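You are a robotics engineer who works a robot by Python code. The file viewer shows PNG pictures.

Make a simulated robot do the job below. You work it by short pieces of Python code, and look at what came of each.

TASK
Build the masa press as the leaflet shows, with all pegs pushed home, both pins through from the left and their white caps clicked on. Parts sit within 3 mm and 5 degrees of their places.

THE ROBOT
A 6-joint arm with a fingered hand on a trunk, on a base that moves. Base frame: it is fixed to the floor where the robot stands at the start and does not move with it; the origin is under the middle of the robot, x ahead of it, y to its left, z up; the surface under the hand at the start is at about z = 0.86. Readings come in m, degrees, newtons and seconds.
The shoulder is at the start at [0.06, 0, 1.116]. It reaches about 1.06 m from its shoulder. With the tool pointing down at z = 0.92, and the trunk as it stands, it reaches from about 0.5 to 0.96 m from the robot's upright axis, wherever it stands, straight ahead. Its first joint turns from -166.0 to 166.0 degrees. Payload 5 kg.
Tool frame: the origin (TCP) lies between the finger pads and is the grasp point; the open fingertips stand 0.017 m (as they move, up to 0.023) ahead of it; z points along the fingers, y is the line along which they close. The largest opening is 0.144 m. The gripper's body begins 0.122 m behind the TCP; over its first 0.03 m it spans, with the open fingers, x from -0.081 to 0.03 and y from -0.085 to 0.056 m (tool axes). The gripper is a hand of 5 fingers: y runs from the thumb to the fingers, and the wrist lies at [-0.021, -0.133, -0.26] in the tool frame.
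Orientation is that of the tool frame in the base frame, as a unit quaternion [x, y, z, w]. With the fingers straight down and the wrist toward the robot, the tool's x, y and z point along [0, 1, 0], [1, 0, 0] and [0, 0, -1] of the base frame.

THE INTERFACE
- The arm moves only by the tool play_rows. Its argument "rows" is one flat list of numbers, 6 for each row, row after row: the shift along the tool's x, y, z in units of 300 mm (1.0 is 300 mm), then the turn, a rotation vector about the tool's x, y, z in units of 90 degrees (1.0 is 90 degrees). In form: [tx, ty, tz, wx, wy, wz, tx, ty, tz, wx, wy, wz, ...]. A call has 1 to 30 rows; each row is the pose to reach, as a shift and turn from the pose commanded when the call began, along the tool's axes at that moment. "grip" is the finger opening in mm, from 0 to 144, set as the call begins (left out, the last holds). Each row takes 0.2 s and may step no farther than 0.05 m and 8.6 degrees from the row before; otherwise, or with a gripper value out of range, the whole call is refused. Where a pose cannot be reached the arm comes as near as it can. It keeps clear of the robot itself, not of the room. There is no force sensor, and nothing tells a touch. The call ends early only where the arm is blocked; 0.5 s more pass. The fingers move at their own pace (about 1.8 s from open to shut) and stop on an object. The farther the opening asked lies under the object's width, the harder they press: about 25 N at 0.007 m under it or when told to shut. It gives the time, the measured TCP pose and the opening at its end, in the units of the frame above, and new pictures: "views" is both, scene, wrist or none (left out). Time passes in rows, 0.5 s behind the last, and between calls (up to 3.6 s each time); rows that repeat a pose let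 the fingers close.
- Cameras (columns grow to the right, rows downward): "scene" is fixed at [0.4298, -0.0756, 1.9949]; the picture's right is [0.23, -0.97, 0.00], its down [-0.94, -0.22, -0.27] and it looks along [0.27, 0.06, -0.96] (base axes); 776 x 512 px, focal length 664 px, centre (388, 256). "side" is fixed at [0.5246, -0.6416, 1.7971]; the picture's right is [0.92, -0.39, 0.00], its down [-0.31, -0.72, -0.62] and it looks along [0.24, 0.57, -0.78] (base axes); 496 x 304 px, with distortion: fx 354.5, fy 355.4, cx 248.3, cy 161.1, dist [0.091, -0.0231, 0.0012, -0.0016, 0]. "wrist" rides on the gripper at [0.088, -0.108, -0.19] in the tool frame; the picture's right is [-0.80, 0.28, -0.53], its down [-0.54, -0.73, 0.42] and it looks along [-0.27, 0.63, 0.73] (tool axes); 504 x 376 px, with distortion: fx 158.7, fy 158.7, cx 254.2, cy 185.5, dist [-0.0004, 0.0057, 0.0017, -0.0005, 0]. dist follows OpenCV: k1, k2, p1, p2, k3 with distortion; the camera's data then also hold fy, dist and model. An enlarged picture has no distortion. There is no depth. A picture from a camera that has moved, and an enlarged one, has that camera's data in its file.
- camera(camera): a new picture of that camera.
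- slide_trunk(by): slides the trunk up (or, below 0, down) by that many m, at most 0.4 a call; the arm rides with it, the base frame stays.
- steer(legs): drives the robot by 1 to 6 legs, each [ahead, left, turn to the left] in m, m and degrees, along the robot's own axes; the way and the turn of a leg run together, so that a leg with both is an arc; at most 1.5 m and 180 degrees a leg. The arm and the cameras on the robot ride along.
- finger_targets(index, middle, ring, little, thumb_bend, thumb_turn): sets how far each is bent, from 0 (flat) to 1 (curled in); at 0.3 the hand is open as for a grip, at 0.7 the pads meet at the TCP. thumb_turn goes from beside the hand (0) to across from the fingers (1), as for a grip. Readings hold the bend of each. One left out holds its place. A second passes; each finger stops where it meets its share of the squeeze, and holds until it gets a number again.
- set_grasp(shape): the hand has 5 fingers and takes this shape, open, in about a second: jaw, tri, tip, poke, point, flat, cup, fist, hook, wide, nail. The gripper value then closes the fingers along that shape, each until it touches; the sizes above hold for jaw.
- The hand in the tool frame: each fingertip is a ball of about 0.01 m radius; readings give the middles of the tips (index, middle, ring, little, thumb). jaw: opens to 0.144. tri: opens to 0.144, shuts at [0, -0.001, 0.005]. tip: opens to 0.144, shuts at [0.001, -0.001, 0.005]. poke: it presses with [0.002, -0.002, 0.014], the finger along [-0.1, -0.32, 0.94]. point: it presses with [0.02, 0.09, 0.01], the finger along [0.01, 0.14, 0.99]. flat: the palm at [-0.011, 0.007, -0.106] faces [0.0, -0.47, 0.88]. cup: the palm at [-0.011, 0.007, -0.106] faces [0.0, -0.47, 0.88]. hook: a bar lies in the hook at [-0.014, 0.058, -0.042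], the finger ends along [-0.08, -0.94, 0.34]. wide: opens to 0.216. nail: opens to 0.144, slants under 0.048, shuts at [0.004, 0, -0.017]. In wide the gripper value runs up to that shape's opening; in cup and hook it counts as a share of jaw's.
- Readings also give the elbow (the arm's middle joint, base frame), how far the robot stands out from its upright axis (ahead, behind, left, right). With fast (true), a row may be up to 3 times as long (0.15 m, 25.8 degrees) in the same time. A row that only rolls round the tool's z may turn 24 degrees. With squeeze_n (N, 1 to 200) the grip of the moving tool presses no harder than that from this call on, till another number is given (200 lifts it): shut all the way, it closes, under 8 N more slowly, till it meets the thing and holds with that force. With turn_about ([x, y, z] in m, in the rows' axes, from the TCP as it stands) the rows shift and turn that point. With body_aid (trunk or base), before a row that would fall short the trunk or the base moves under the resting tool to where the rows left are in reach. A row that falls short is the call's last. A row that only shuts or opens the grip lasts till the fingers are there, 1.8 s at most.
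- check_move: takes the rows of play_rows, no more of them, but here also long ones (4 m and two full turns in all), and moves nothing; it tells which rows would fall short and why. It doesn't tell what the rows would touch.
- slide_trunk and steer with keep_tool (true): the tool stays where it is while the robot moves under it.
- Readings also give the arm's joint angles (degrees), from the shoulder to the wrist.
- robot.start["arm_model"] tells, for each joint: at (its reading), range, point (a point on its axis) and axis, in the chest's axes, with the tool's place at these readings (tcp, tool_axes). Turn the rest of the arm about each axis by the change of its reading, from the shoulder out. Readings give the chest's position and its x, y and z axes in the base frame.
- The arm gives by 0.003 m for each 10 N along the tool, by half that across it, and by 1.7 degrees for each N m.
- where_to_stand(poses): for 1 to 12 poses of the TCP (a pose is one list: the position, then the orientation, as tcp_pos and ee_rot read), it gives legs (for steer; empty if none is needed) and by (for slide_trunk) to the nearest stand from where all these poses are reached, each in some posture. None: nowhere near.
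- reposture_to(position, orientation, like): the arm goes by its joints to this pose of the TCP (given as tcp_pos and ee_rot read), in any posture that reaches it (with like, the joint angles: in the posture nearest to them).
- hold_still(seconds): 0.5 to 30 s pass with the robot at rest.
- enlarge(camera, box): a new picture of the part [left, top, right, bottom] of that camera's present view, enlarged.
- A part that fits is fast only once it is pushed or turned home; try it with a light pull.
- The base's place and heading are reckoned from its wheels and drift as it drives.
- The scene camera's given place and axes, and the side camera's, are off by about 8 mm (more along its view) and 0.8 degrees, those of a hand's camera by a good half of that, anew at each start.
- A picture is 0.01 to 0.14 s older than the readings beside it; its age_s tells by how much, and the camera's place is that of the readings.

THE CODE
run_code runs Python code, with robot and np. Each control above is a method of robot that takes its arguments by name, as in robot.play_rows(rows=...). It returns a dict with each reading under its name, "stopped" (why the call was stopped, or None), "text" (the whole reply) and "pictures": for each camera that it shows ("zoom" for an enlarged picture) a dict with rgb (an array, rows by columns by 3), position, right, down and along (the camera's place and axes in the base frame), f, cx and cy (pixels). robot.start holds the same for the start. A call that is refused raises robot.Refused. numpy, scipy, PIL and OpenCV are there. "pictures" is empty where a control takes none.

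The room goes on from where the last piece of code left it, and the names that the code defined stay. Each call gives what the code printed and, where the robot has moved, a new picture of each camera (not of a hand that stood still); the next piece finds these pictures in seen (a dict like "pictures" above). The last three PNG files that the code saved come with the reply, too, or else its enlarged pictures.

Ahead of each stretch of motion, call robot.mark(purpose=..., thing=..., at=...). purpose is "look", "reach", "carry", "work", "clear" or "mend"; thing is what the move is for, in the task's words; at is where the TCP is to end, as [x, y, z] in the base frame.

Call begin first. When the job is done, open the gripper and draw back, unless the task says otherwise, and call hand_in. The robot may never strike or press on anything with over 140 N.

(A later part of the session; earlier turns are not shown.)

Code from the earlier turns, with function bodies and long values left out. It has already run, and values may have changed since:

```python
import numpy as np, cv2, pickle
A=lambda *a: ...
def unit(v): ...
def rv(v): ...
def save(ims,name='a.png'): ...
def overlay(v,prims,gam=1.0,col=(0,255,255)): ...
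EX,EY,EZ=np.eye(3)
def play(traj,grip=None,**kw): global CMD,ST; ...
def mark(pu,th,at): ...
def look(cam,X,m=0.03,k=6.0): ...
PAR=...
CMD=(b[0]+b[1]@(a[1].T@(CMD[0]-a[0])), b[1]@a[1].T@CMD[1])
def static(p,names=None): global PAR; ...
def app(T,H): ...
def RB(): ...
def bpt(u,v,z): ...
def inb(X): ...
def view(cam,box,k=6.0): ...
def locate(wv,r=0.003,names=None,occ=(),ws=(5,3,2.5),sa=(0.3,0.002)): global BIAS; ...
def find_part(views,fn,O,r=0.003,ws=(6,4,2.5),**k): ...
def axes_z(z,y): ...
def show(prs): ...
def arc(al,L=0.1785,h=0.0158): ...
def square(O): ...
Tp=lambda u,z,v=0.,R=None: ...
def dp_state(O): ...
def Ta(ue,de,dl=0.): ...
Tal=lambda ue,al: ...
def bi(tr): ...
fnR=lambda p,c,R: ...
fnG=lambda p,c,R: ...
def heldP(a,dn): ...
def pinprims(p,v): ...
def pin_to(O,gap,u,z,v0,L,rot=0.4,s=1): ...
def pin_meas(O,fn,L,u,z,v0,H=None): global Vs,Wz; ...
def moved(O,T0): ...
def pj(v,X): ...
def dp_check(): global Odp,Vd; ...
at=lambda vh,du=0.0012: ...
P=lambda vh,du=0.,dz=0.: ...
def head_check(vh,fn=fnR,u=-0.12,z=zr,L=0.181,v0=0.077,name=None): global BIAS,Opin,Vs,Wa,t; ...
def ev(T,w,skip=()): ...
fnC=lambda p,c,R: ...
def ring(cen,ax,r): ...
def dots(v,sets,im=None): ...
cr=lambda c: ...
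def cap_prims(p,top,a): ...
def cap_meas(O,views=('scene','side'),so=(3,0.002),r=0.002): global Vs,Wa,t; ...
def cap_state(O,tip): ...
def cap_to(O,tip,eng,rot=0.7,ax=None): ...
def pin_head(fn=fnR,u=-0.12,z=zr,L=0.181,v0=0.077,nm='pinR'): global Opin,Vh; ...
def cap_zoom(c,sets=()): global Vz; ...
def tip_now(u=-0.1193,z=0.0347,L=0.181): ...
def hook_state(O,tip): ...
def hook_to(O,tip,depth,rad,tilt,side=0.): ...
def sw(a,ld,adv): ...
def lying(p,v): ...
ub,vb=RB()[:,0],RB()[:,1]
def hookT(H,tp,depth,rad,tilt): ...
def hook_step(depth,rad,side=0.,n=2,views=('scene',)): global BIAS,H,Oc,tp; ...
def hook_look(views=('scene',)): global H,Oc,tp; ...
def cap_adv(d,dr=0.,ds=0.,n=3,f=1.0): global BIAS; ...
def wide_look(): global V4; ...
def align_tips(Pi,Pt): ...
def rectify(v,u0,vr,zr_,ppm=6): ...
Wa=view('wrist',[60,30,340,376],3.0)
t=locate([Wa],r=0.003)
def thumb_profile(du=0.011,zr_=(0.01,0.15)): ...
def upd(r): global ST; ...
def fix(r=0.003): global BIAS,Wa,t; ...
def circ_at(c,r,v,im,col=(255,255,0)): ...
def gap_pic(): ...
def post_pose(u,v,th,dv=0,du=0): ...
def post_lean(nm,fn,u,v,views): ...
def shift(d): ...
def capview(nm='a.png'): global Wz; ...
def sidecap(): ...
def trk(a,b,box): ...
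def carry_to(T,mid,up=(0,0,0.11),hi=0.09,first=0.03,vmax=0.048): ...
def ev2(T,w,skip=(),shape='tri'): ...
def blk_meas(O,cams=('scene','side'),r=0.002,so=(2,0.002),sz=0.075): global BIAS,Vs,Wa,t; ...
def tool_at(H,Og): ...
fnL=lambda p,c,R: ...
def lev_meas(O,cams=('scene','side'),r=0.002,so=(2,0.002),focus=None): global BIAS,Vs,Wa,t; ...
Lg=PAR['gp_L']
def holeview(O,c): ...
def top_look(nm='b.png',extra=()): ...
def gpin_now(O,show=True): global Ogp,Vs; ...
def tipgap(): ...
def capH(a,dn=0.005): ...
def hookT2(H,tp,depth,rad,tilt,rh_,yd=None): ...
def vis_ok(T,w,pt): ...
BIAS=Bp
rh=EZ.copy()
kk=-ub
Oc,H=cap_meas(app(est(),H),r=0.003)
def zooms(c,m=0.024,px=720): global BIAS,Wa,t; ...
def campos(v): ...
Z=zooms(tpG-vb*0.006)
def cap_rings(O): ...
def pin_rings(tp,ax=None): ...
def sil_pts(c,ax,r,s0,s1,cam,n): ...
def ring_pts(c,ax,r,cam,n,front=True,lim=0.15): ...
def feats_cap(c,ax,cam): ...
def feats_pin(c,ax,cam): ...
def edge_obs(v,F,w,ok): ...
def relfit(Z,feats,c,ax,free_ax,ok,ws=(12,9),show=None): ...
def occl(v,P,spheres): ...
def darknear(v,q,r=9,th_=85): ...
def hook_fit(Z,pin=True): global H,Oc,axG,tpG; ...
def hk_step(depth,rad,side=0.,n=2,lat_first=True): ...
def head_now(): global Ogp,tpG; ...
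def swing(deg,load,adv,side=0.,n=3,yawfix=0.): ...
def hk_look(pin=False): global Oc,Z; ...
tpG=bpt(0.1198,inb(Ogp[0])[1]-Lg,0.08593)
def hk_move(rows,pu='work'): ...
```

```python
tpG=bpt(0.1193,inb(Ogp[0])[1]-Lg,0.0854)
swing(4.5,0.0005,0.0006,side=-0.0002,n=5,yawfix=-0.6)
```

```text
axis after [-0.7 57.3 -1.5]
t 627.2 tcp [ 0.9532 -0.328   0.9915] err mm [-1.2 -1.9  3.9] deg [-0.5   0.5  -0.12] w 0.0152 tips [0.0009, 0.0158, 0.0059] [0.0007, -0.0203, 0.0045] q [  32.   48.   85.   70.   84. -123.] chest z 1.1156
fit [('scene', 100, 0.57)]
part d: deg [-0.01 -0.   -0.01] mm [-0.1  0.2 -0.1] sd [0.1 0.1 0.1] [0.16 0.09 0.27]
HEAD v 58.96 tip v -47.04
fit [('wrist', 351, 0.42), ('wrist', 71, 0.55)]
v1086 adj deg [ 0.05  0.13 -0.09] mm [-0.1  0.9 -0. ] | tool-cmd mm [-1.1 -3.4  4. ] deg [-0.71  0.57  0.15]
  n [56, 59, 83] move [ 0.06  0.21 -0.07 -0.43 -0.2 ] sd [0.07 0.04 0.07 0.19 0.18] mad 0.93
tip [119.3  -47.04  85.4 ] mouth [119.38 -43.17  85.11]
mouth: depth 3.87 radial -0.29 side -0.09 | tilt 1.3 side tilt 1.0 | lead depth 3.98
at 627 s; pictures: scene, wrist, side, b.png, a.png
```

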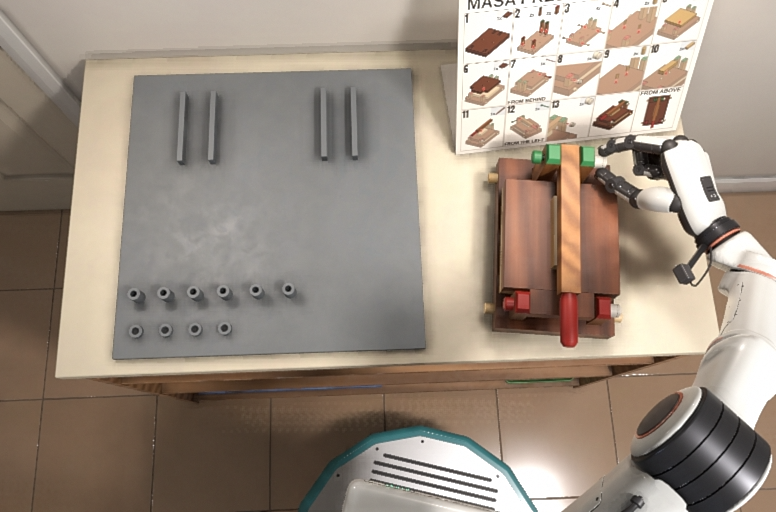

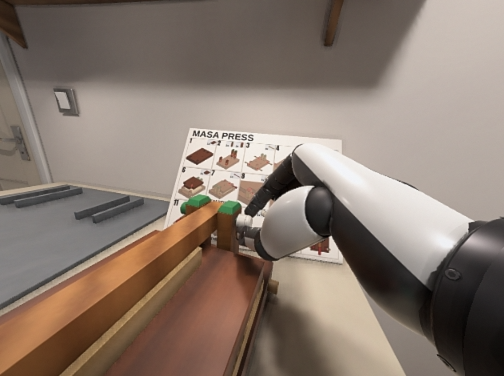

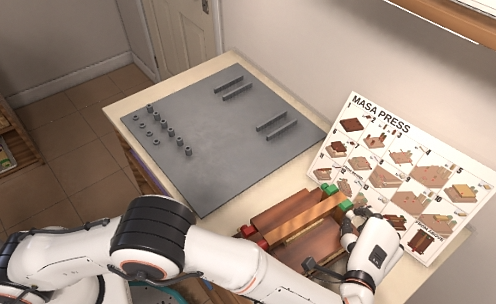

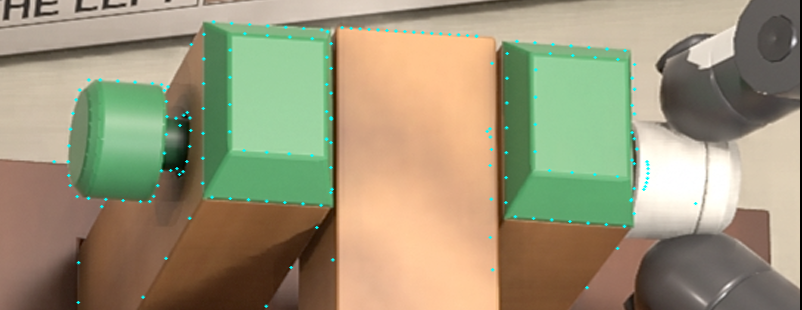

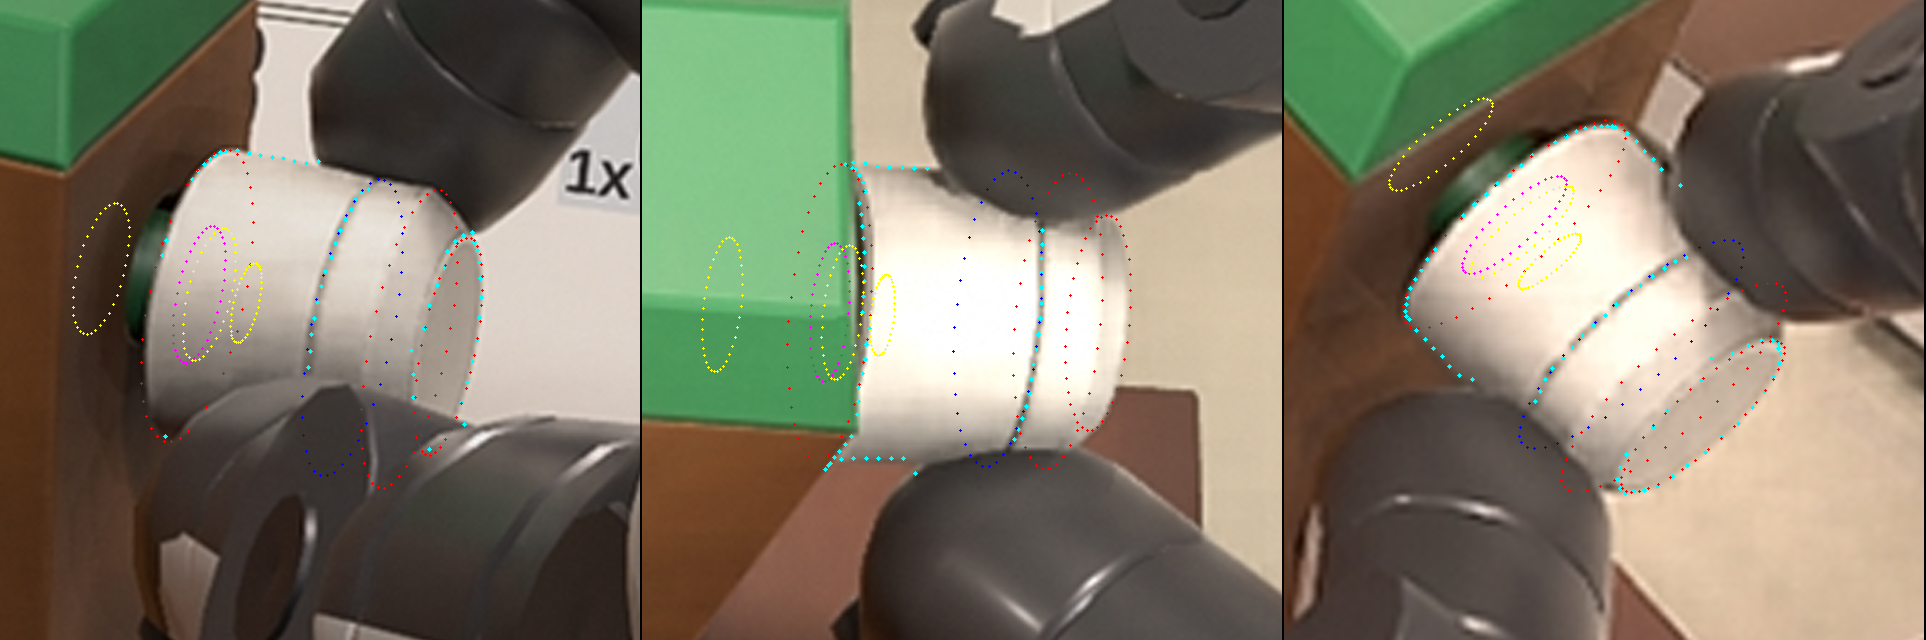

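```python
swing(0.8,0.0002,0.0015,side=0.0,n=2,yawfix=-0.6)
```

```text
axis after [-0.4 57.3 -0.5]
t 628.0 tcp [ 0.9512 -0.3281  0.9912] err mm [-2.8 -3.5  4.1] deg [-0.61  0.09 -0.08] w 0.0152 tips [0.0009, 0.0158, 0.0059] [0.0007, -0.0203, 0.0045] q [  32.   48.   86.   71.   84. -123.] chest z 1.1156
fit [('scene', 102, 0.56)]
part d: deg [-0.   -0.   -0.01] mm [-0.2  0.2 -0.1] sd [0.1 0.1 0.1] [0.16 0.09 0.27]
HEAD v 60.00 tip v -46.00
fit [('wrist', 346, 0.48), ('wrist', 68, 0.89)]
v1093 adj deg [ 0.09 -0.37 -0.16] mm [-0.2 -0.1 -0.4] | tool-cmd mm [-1.3 -3.5  3.6] deg [-0.62  0.21 -0.02]
  n [53, 50, 77] move [-0.22  0.05  0.02 -0.4  -2.14] sd [0.06 0.03 0.07 0.17 0.16] mad 0.78
tip [119.3 -46.   85.4] mouth [118.98 -41.59  85.32]
mouth: depth 4.40 radial -0.08 side 0.32 | tilt -1.7 side tilt 0.7 | lead depth 4.25
at 628 s; pictures: scene, wrist, side, b.png, a.png
```

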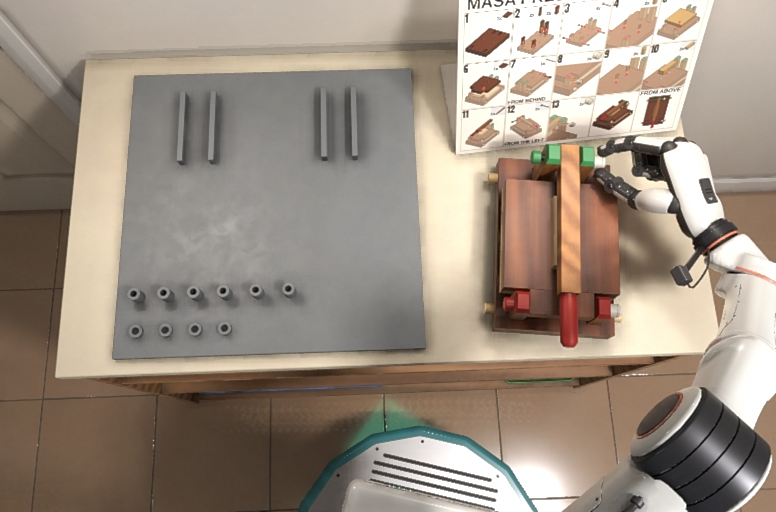

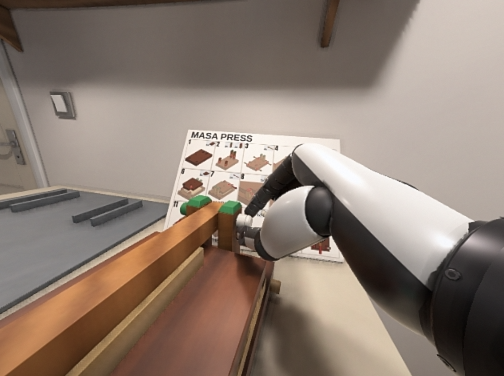

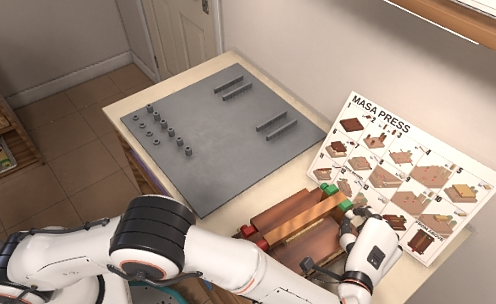

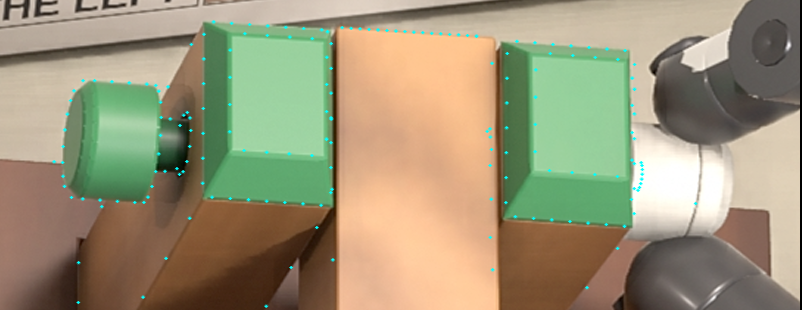

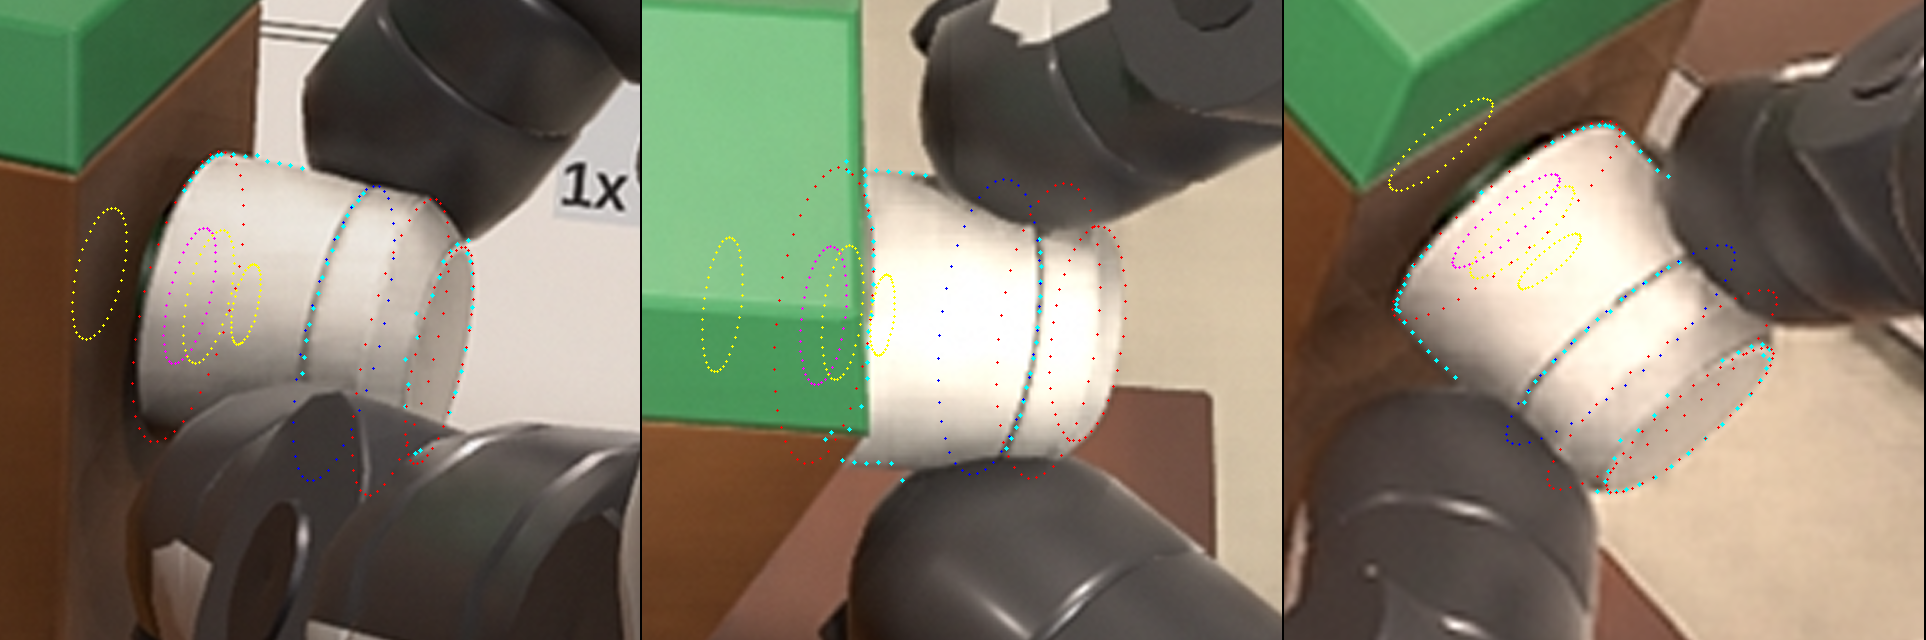

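```python
hk_move([(0,0.0008,-0.0003),(-0.0002,0.0015,-0.0005)])
```

```text
t 628.7 tcp [ 0.9521 -0.3281  0.9923] err mm [-2.4 -3.4  3.7] deg [-0.62  0.31  0.08] w 0.0151 tips [0.0009, 0.0158, 0.0059] [0.0007, -0.0203, 0.0045] q [  32.   48.   86.   70.   84. -123.] chest z 1.1155
fit [('scene', 101, 0.55)]
part d: deg [-0.01 -0.   -0.01] mm [-0.2  0.3 -0.1] sd [0.1 0.1 0.1] [0.16 0.09 0.27]
HEAD v 60.52 tip v -45.48
fit [('wrist', 339, 0.44), ('wrist', 75, 0.57)]
v1100 adj deg [-0.1   0.15  0.2 ] mm [-0.   0.6 -0.7] | tool-cmd mm [-1.3 -2.9  2.9] deg [-0.72  0.35  0.18]
  n [60, 38, 86] move [ 0.2  -0.15  0.03  1.25  2.85] sd [0.07 0.04 0.07 0.21 0.23] mad 0.92
tip [119.3  -45.48  85.4 ] mouth [120.07 -41.38  85.13]
mouth: depth 4.10 radial -0.27 side -0.77 | tilt 1.2 side tilt -0.4 | lead depth 4.21
at 629 s; pictures: scene, wrist, side, b.png, a.png
```

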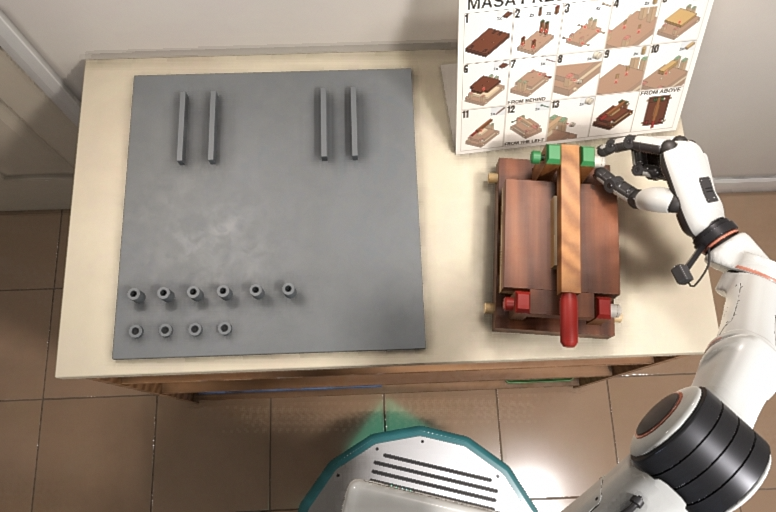

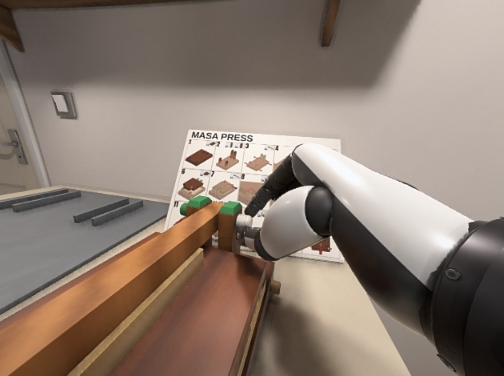

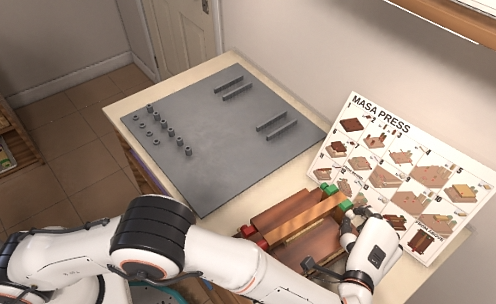

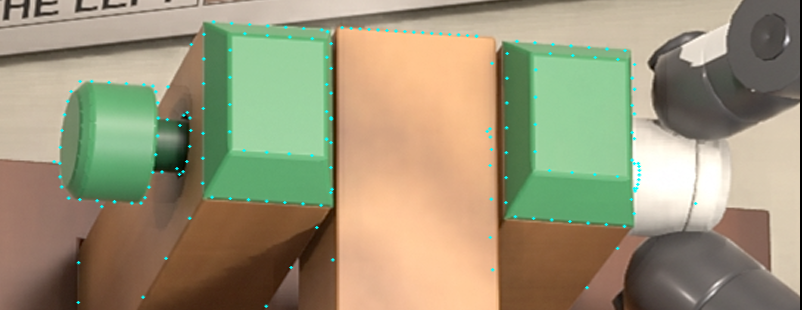

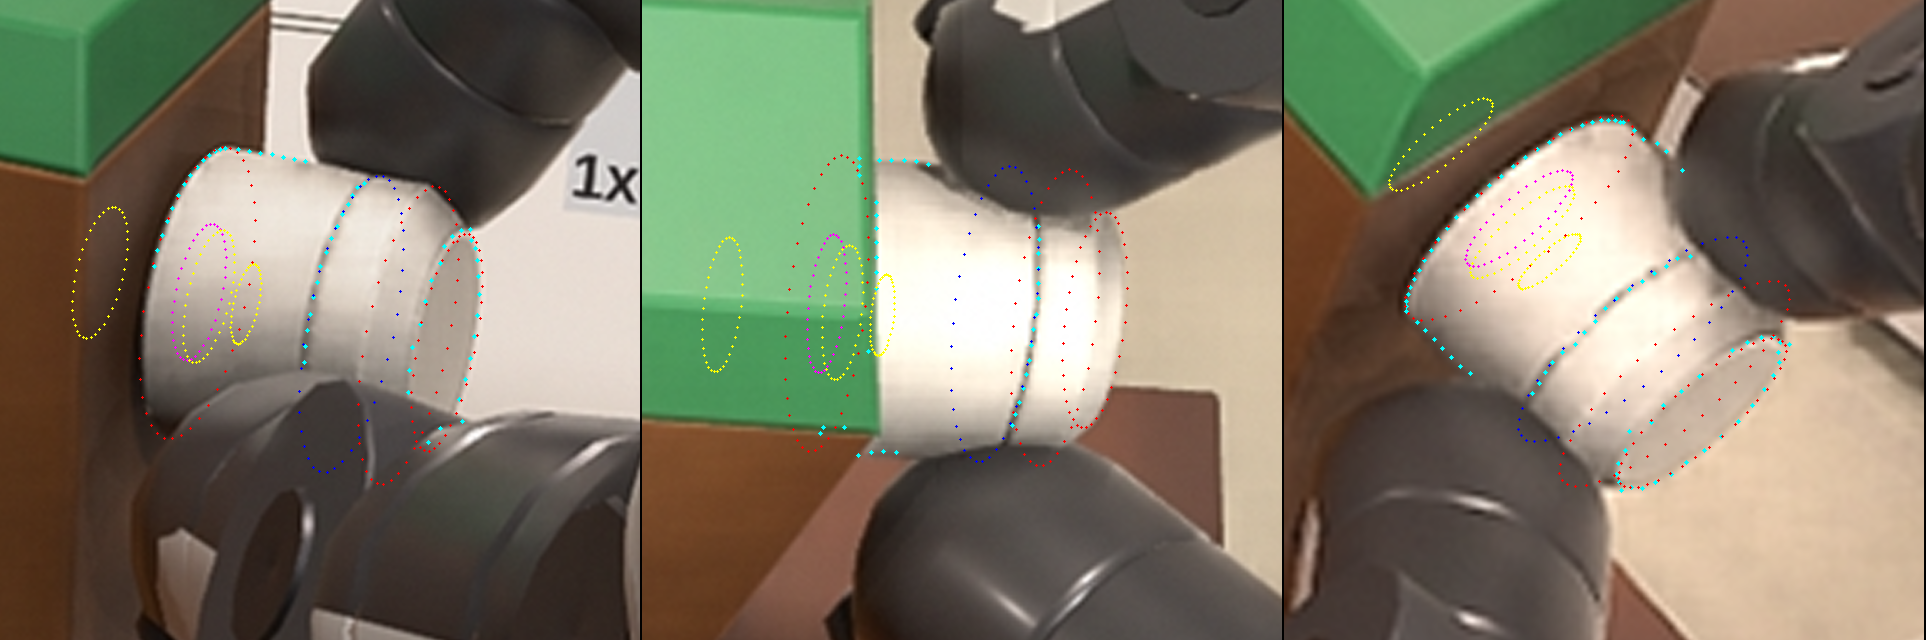

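```python
hk_move([(0,0.0010,0.0001),(0,0.0010,0.0001),(0.0007,0.0010,0.0001),(0.0014,0.0010,0.0001)])
```

```text
t 630.0 tcp [ 0.9529 -0.3251  0.9926] err mm [-1.3 -1.7  3. ] deg [-0.84  0.24 -0.09] w 0.0151 tips [0.0009, 0.0158, 0.0059] [0.0001, -0.0198, 0.0037] q [  32.   48.   86.   70.   84. -123.] chest z 1.1156
fit [('scene', 98, 0.52)]
part d: deg [-0.01 -0.   -0.01] mm [ 0.   0.2 -0. ] sd [0.1 0.1 0.1] [0.16 0.09 0.27]
HEAD v 60.33 tip v -45.67
fit [('wrist', 346, 0.43), ('wrist', 71, 0.57)]
v1107 adj deg [0.02 0.03 0.01] mm [ 0.9 -0.3  0.5] | tool-cmd mm [-0.4 -3.3  3.4] deg [-0.7   0.38  0.19]
  n [61, 43, 86] move [-0.17 -0.16 -0.03  0.55  0.97] sd [0.06 0.04 0.08 0.21 0.2 ] mad 1.02
tip [119.3  -45.67  85.4 ] mouth [120.81 -40.61  86.31]
mouth: depth 5.05 radial 0.91 side -1.51 | tilt 2.2 side tilt -0.9 | lead depth 5.25
at 630 s; pictures: scene, wrist, side, b.png, a.png
```

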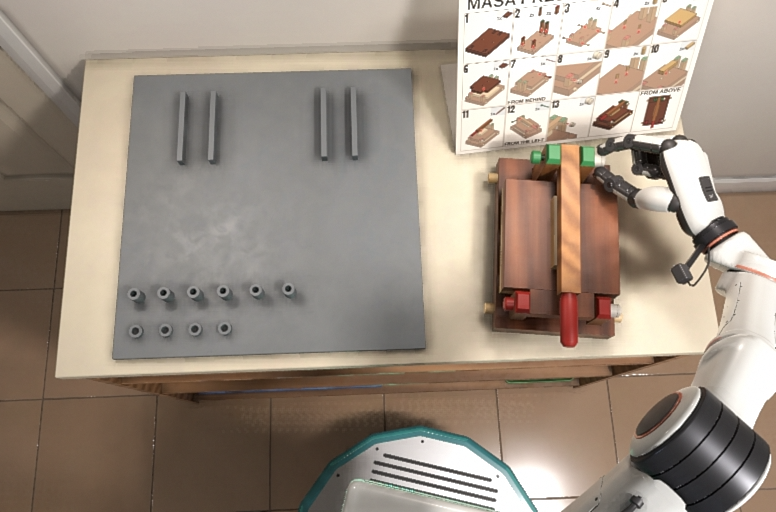

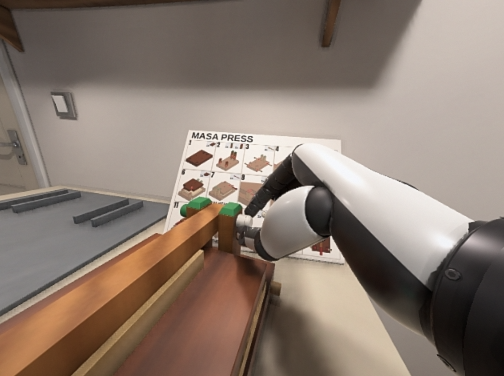

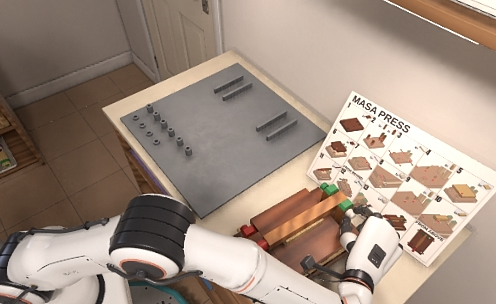

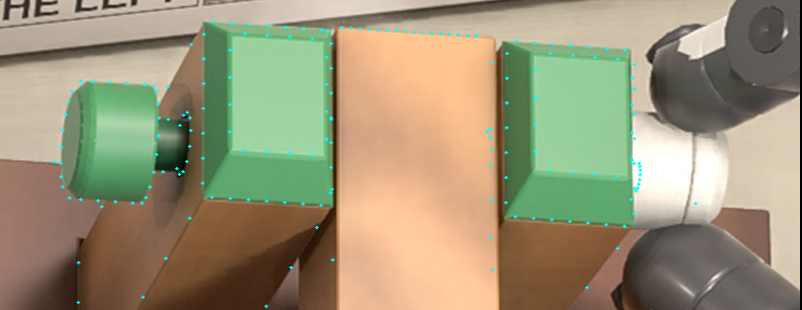

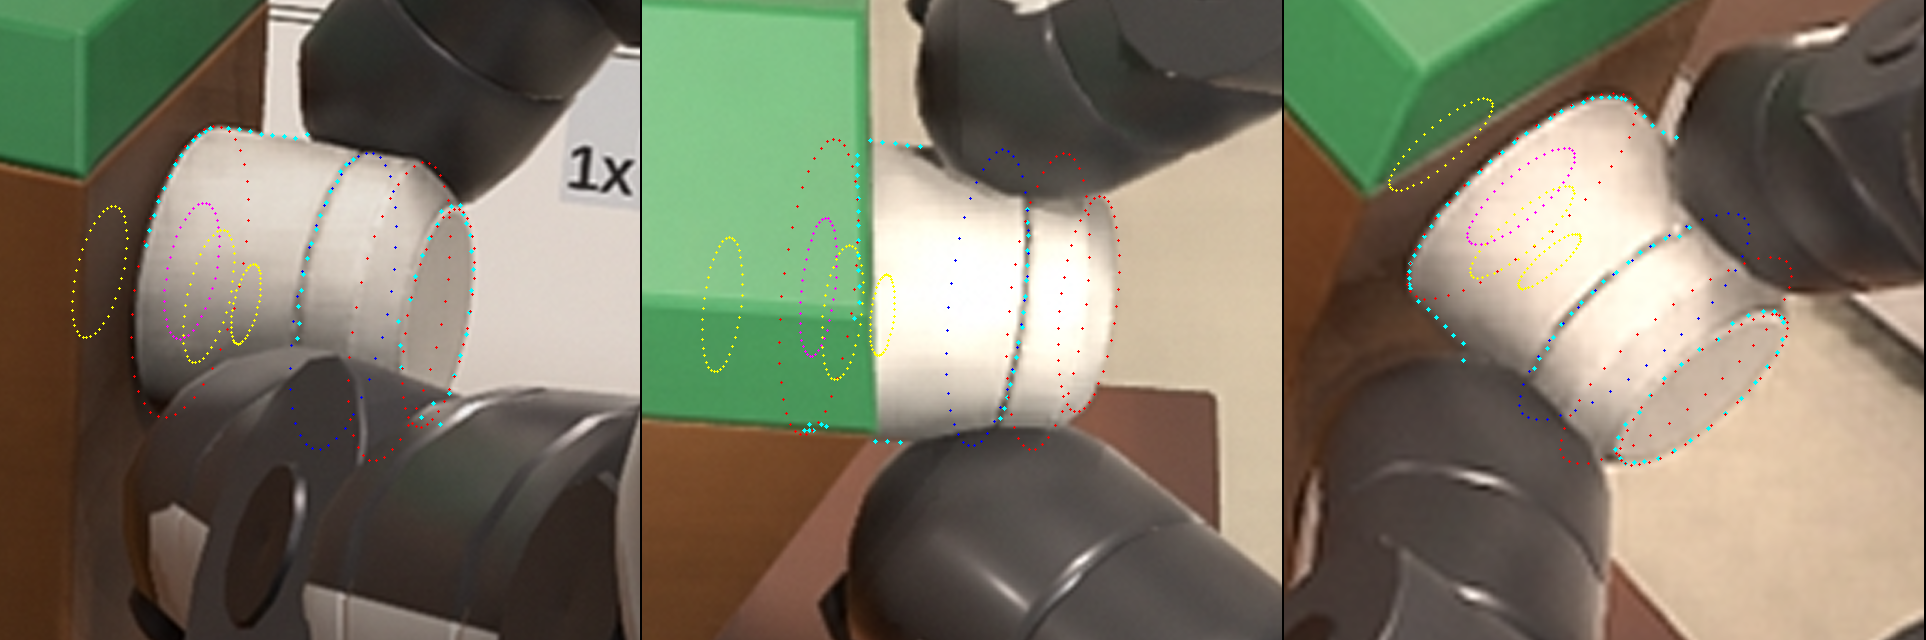

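```python
hk_move([(0,-0.0013,0.0005),(0,-0.0027,0.0007),(-0.0013,-0.0027,0.0007),(-0.0027,-0.0027,0.0007),(-0.004,-0.0027,0.0007)],pu='mend')
```

```text
t 631.2 tcp [ 0.952  -0.3309  0.989 ] err mm [-2.2 -3.5  2.1] deg [-0.62  0.31  0.08] w 0.0166 tips [0.0012, 0.0167, 0.0058] [0.0006, -0.02, 0.0034] q [  32.   48.   85.   70.   84. -123.] chest z 1.1156
fit [('scene', 86, 1.11)]
part d: deg [-0.01 -0.   -0.01] mm [ 0.  -0.4  0.1] sd [0.1 0.1 0.1] [0.24 0.11 0.28]
HEAD v 56.91 tip v -49.09
fit [('wrist', 336, 0.44), ('wrist', 58, 0.41)]
v1114 adj deg [-0.02 -0.27  0.07] mm [-1.3  0.1  0.7] | tool-cmd mm [-1.7 -3.1  4.1] deg [-0.72  0.11  0.26]
  n [54, 34, 76] move [ 0.88  0.01  0.31 -2.55 -1.95] sd [0.06 0.04 0.07 0.19 0.2 ] mad 1.19
tip [119.3  -49.09  85.4 ] mouth [118.83 -44.39  85.26]
mouth: depth 4.71 radial -0.14 side 0.47 | tilt 0.3 side tilt 1.7 | lead depth 4.73
at 631 s; pictures: scene, wrist, side, b.png, a.png
```

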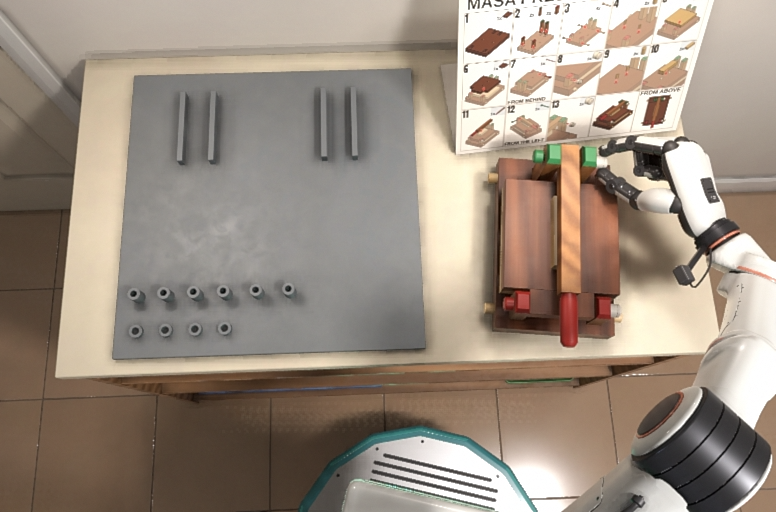

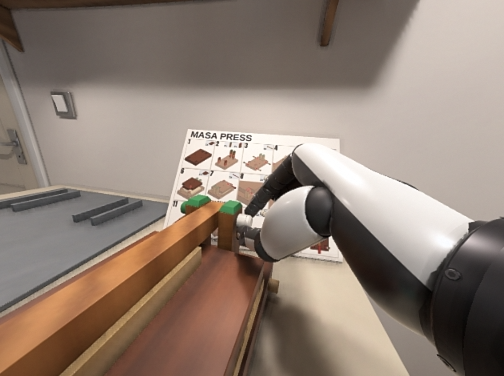

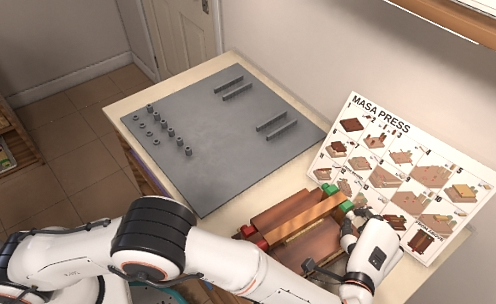

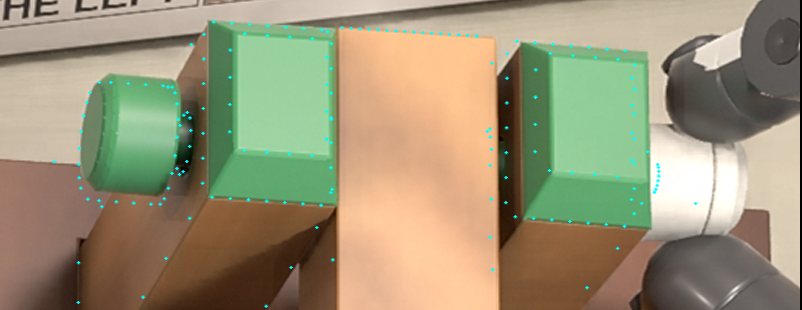

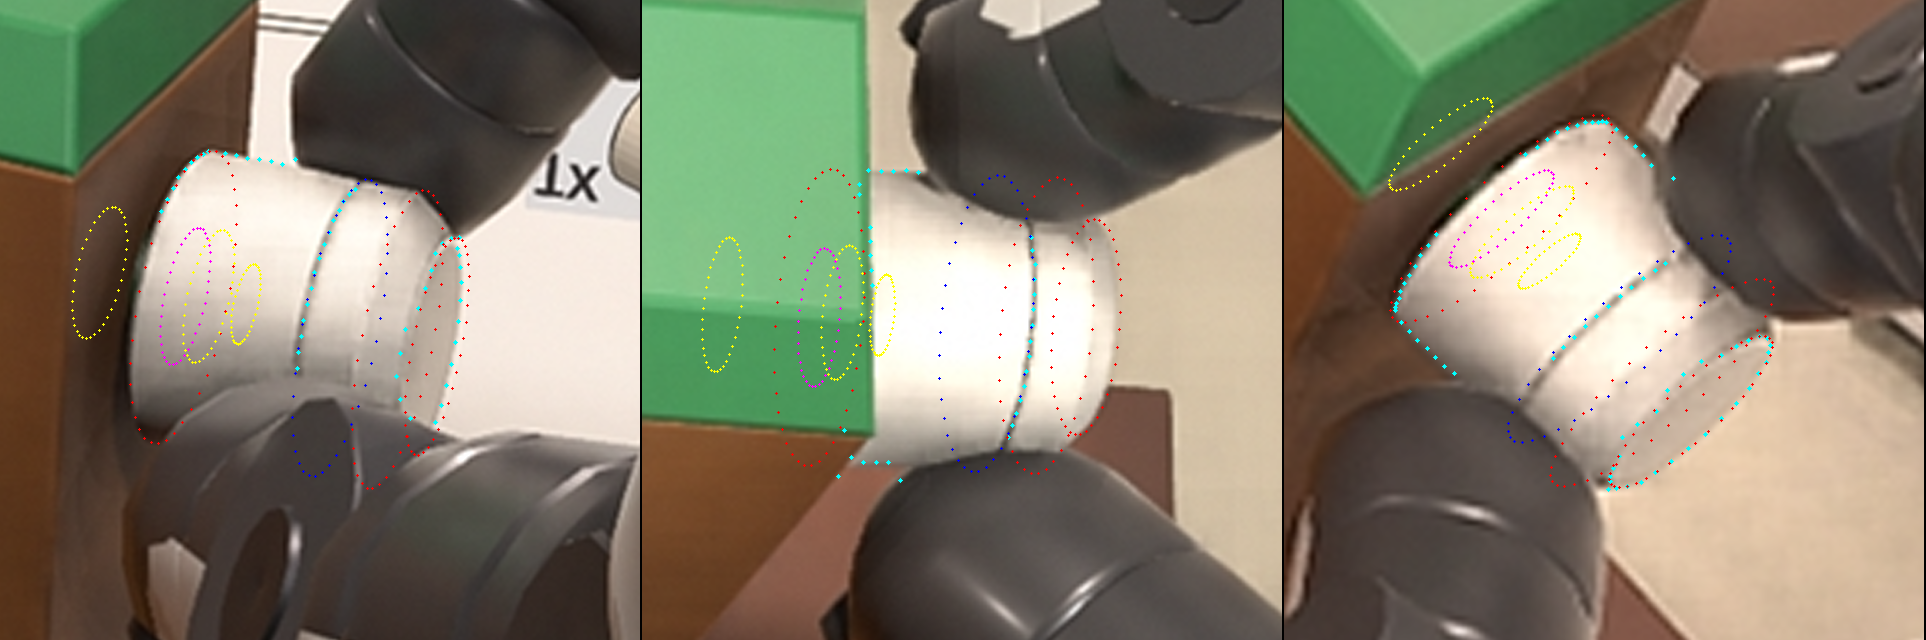

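```python
hk_move([(0,0.0013,-0.0002),(0,0.0025,-0.0004)],pu='mend')
```

```text
t 631.8 tcp [ 0.952  -0.331   0.9919] err mm [-2.5 -3.6  2.5] deg [-0.7   0.31  0.18] w 0.0167 tips [0.0012, 0.0167, 0.0058] [0.0006, -0.02, 0.0034] q [  32.   48.   85.   70.   84. -123.] chest z 1.1155
fit [('scene', 86, 0.56)]
part d: deg [0. 0. 0.] mm [0.2 0.3 0.1] sd [0.1 0.1 0.1] [0.24 0.1  0.28]
HEAD v 55.98 tip v -50.02
fit [('wrist', 344, 0.57), ('wrist', 74, 0.67)]
v1121 adj deg [-0.19 -0.33  0.08] mm [-2.1 -1.  -0.1] | tool-cmd mm [-3.9 -4.2  4. ] deg [-0.92 -0.23  0.33]
  n [58, 50, 53] move [-0.03 -0.74  0.38  3.79  5.62] sd [0.07 0.04 0.07 0.17 0.2 ] mad 1.94
tip [119.3  -50.02  85.4 ] mouth [118.11 -45.94  86.06]
mouth: depth 4.08 radial 0.66 side 1.19 | tilt 6.1 side tilt -2.0 | lead depth 4.63
at 632 s; pictures: scene, wrist, side, b.png, a.png
```

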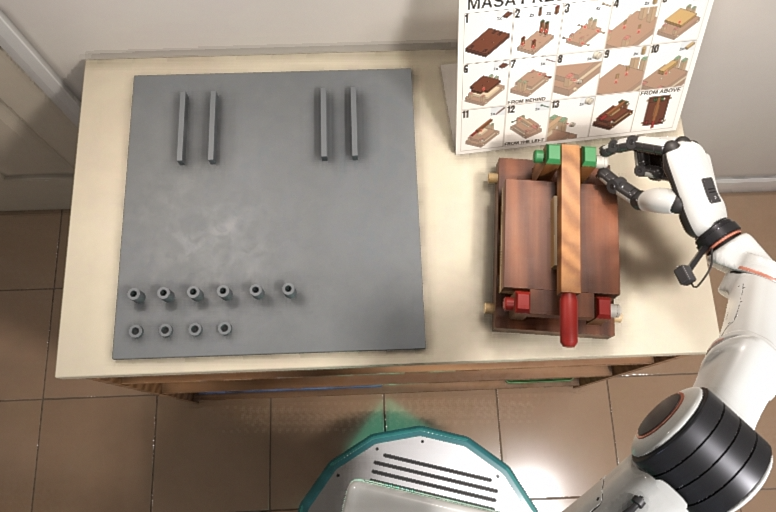

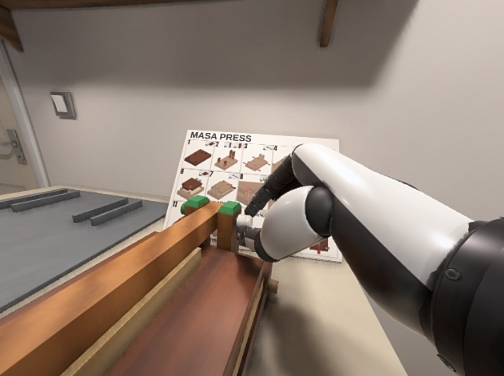

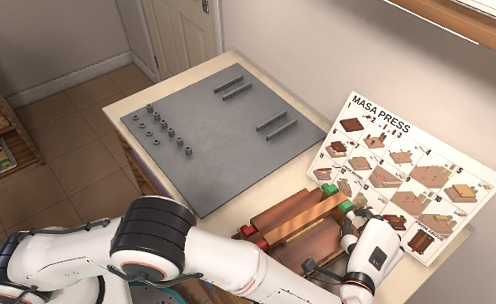

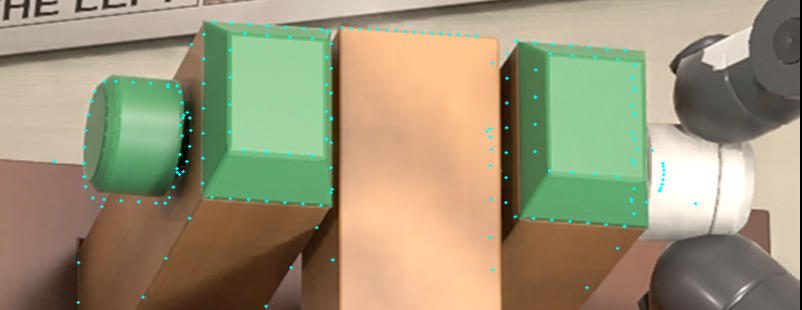

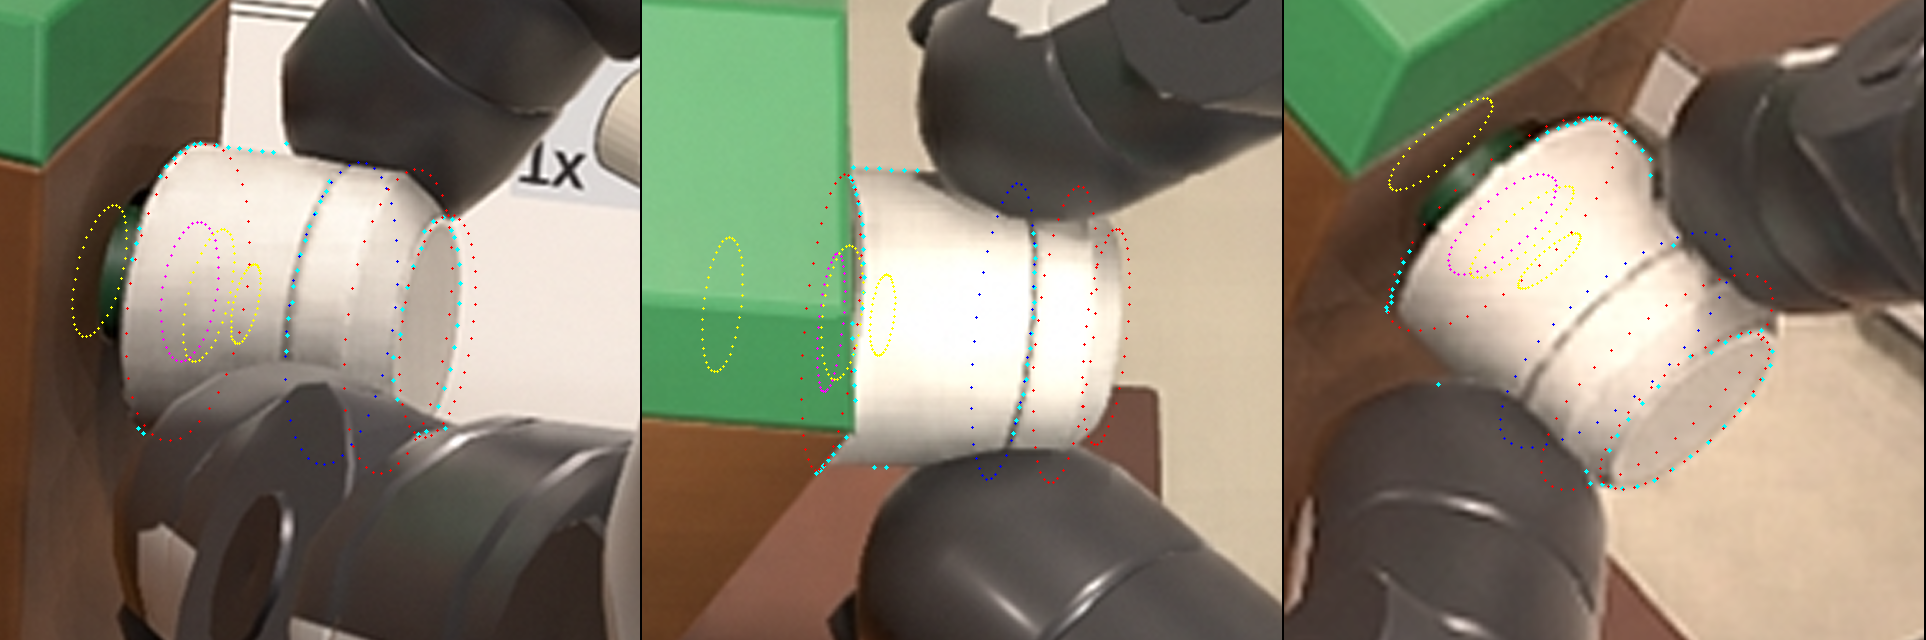

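```python
FIRM=['base','lpB','dpB','blkB','pegRf','pegRn']
def zooms(c,m=0.024,px=720):
    global Wa,t,BIAS
    Wa=view('wrist',[20,120,330,376],3.0); Wz_=look('wrist',c,m+0.006,k=6); t=locate([Wa,Wz_],r=0.003,names=FIRM,occ=fnC(PAR,*Oc)+static(PAR,['levB','postGR','postGL'])); BIAS=(t[0]-CMD[0],t[1]@CMD[1].T)
    vs=[Wz_]+[look(k,c,m+0.008,k=6) for k in('scene','side')]
    return [v.around(c,m,px) for v in vs]
def hk_look(pin=False):
    global Oc,Z,H
    Z=zooms(tpG-vb*0.006,px=640); O0=app(t,H); 
    for v in Z: v.masks=[]
    Oc=find_part(Z[1:],fnC,O0,r=0.0015,ws=(8,6),so=(1.5,0.001),names=['base'],piv=O0[0]+O0[1][:,2]*0.007) if False else O0
    hook_fit(Z,pin=False); hook_fit(Z,pin=False)
H=(A(-0.0048,-0.0014,0.0046),axes_z(unit(A(0.70,-0.025,0.71)),EY)); hk_look(); print(H[0]*1000,H[1][:,2])
save([overlay(Wa,static(PAR),0.7)],'c.png')
```

```text
fit [('wrist', 162, 0.33), ('wrist', 2, 0.24)]
v1125 adj deg [ 0.19  0.28 -0.29] mm [ 2.4  0.1 -1.9] | tool-cmd mm [-1.4 -4.   2.1] deg [-0.73  0.06  0.05]
  n [58, 47, 82] move [ 0.12 -0.51  0.68 -2.04 -1.65] sd [0.06 0.04 0.07 0.18 0.18] mad 1.02
tip [119.3  -50.02  85.4 ] mouth [119.09 -45.7   85.15]
mouth: depth 4.33 radial -0.25 side 0.21 | tilt 3.0 side tilt 0.5 | lead depth 4.60
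  n [56, 57, 80] move [-0.08 -0.07  0.16 -0.08  0.09] sd [0.06 0.04 0.08 0.19 0.19] mad 0.98
tip [119.3  -50.02  85.4 ] mouth [118.98 -45.75  85.27]
mouth: depth 4.27 radial -0.13 side 0.32 | tilt 3.1 side tilt 0.5 | lead depth 4.55
[-4.7707 -0.9761  3.6716] [ 0.7315 -0.0409  0.6806]
at 632 s; pictures: a.png, c.png
```

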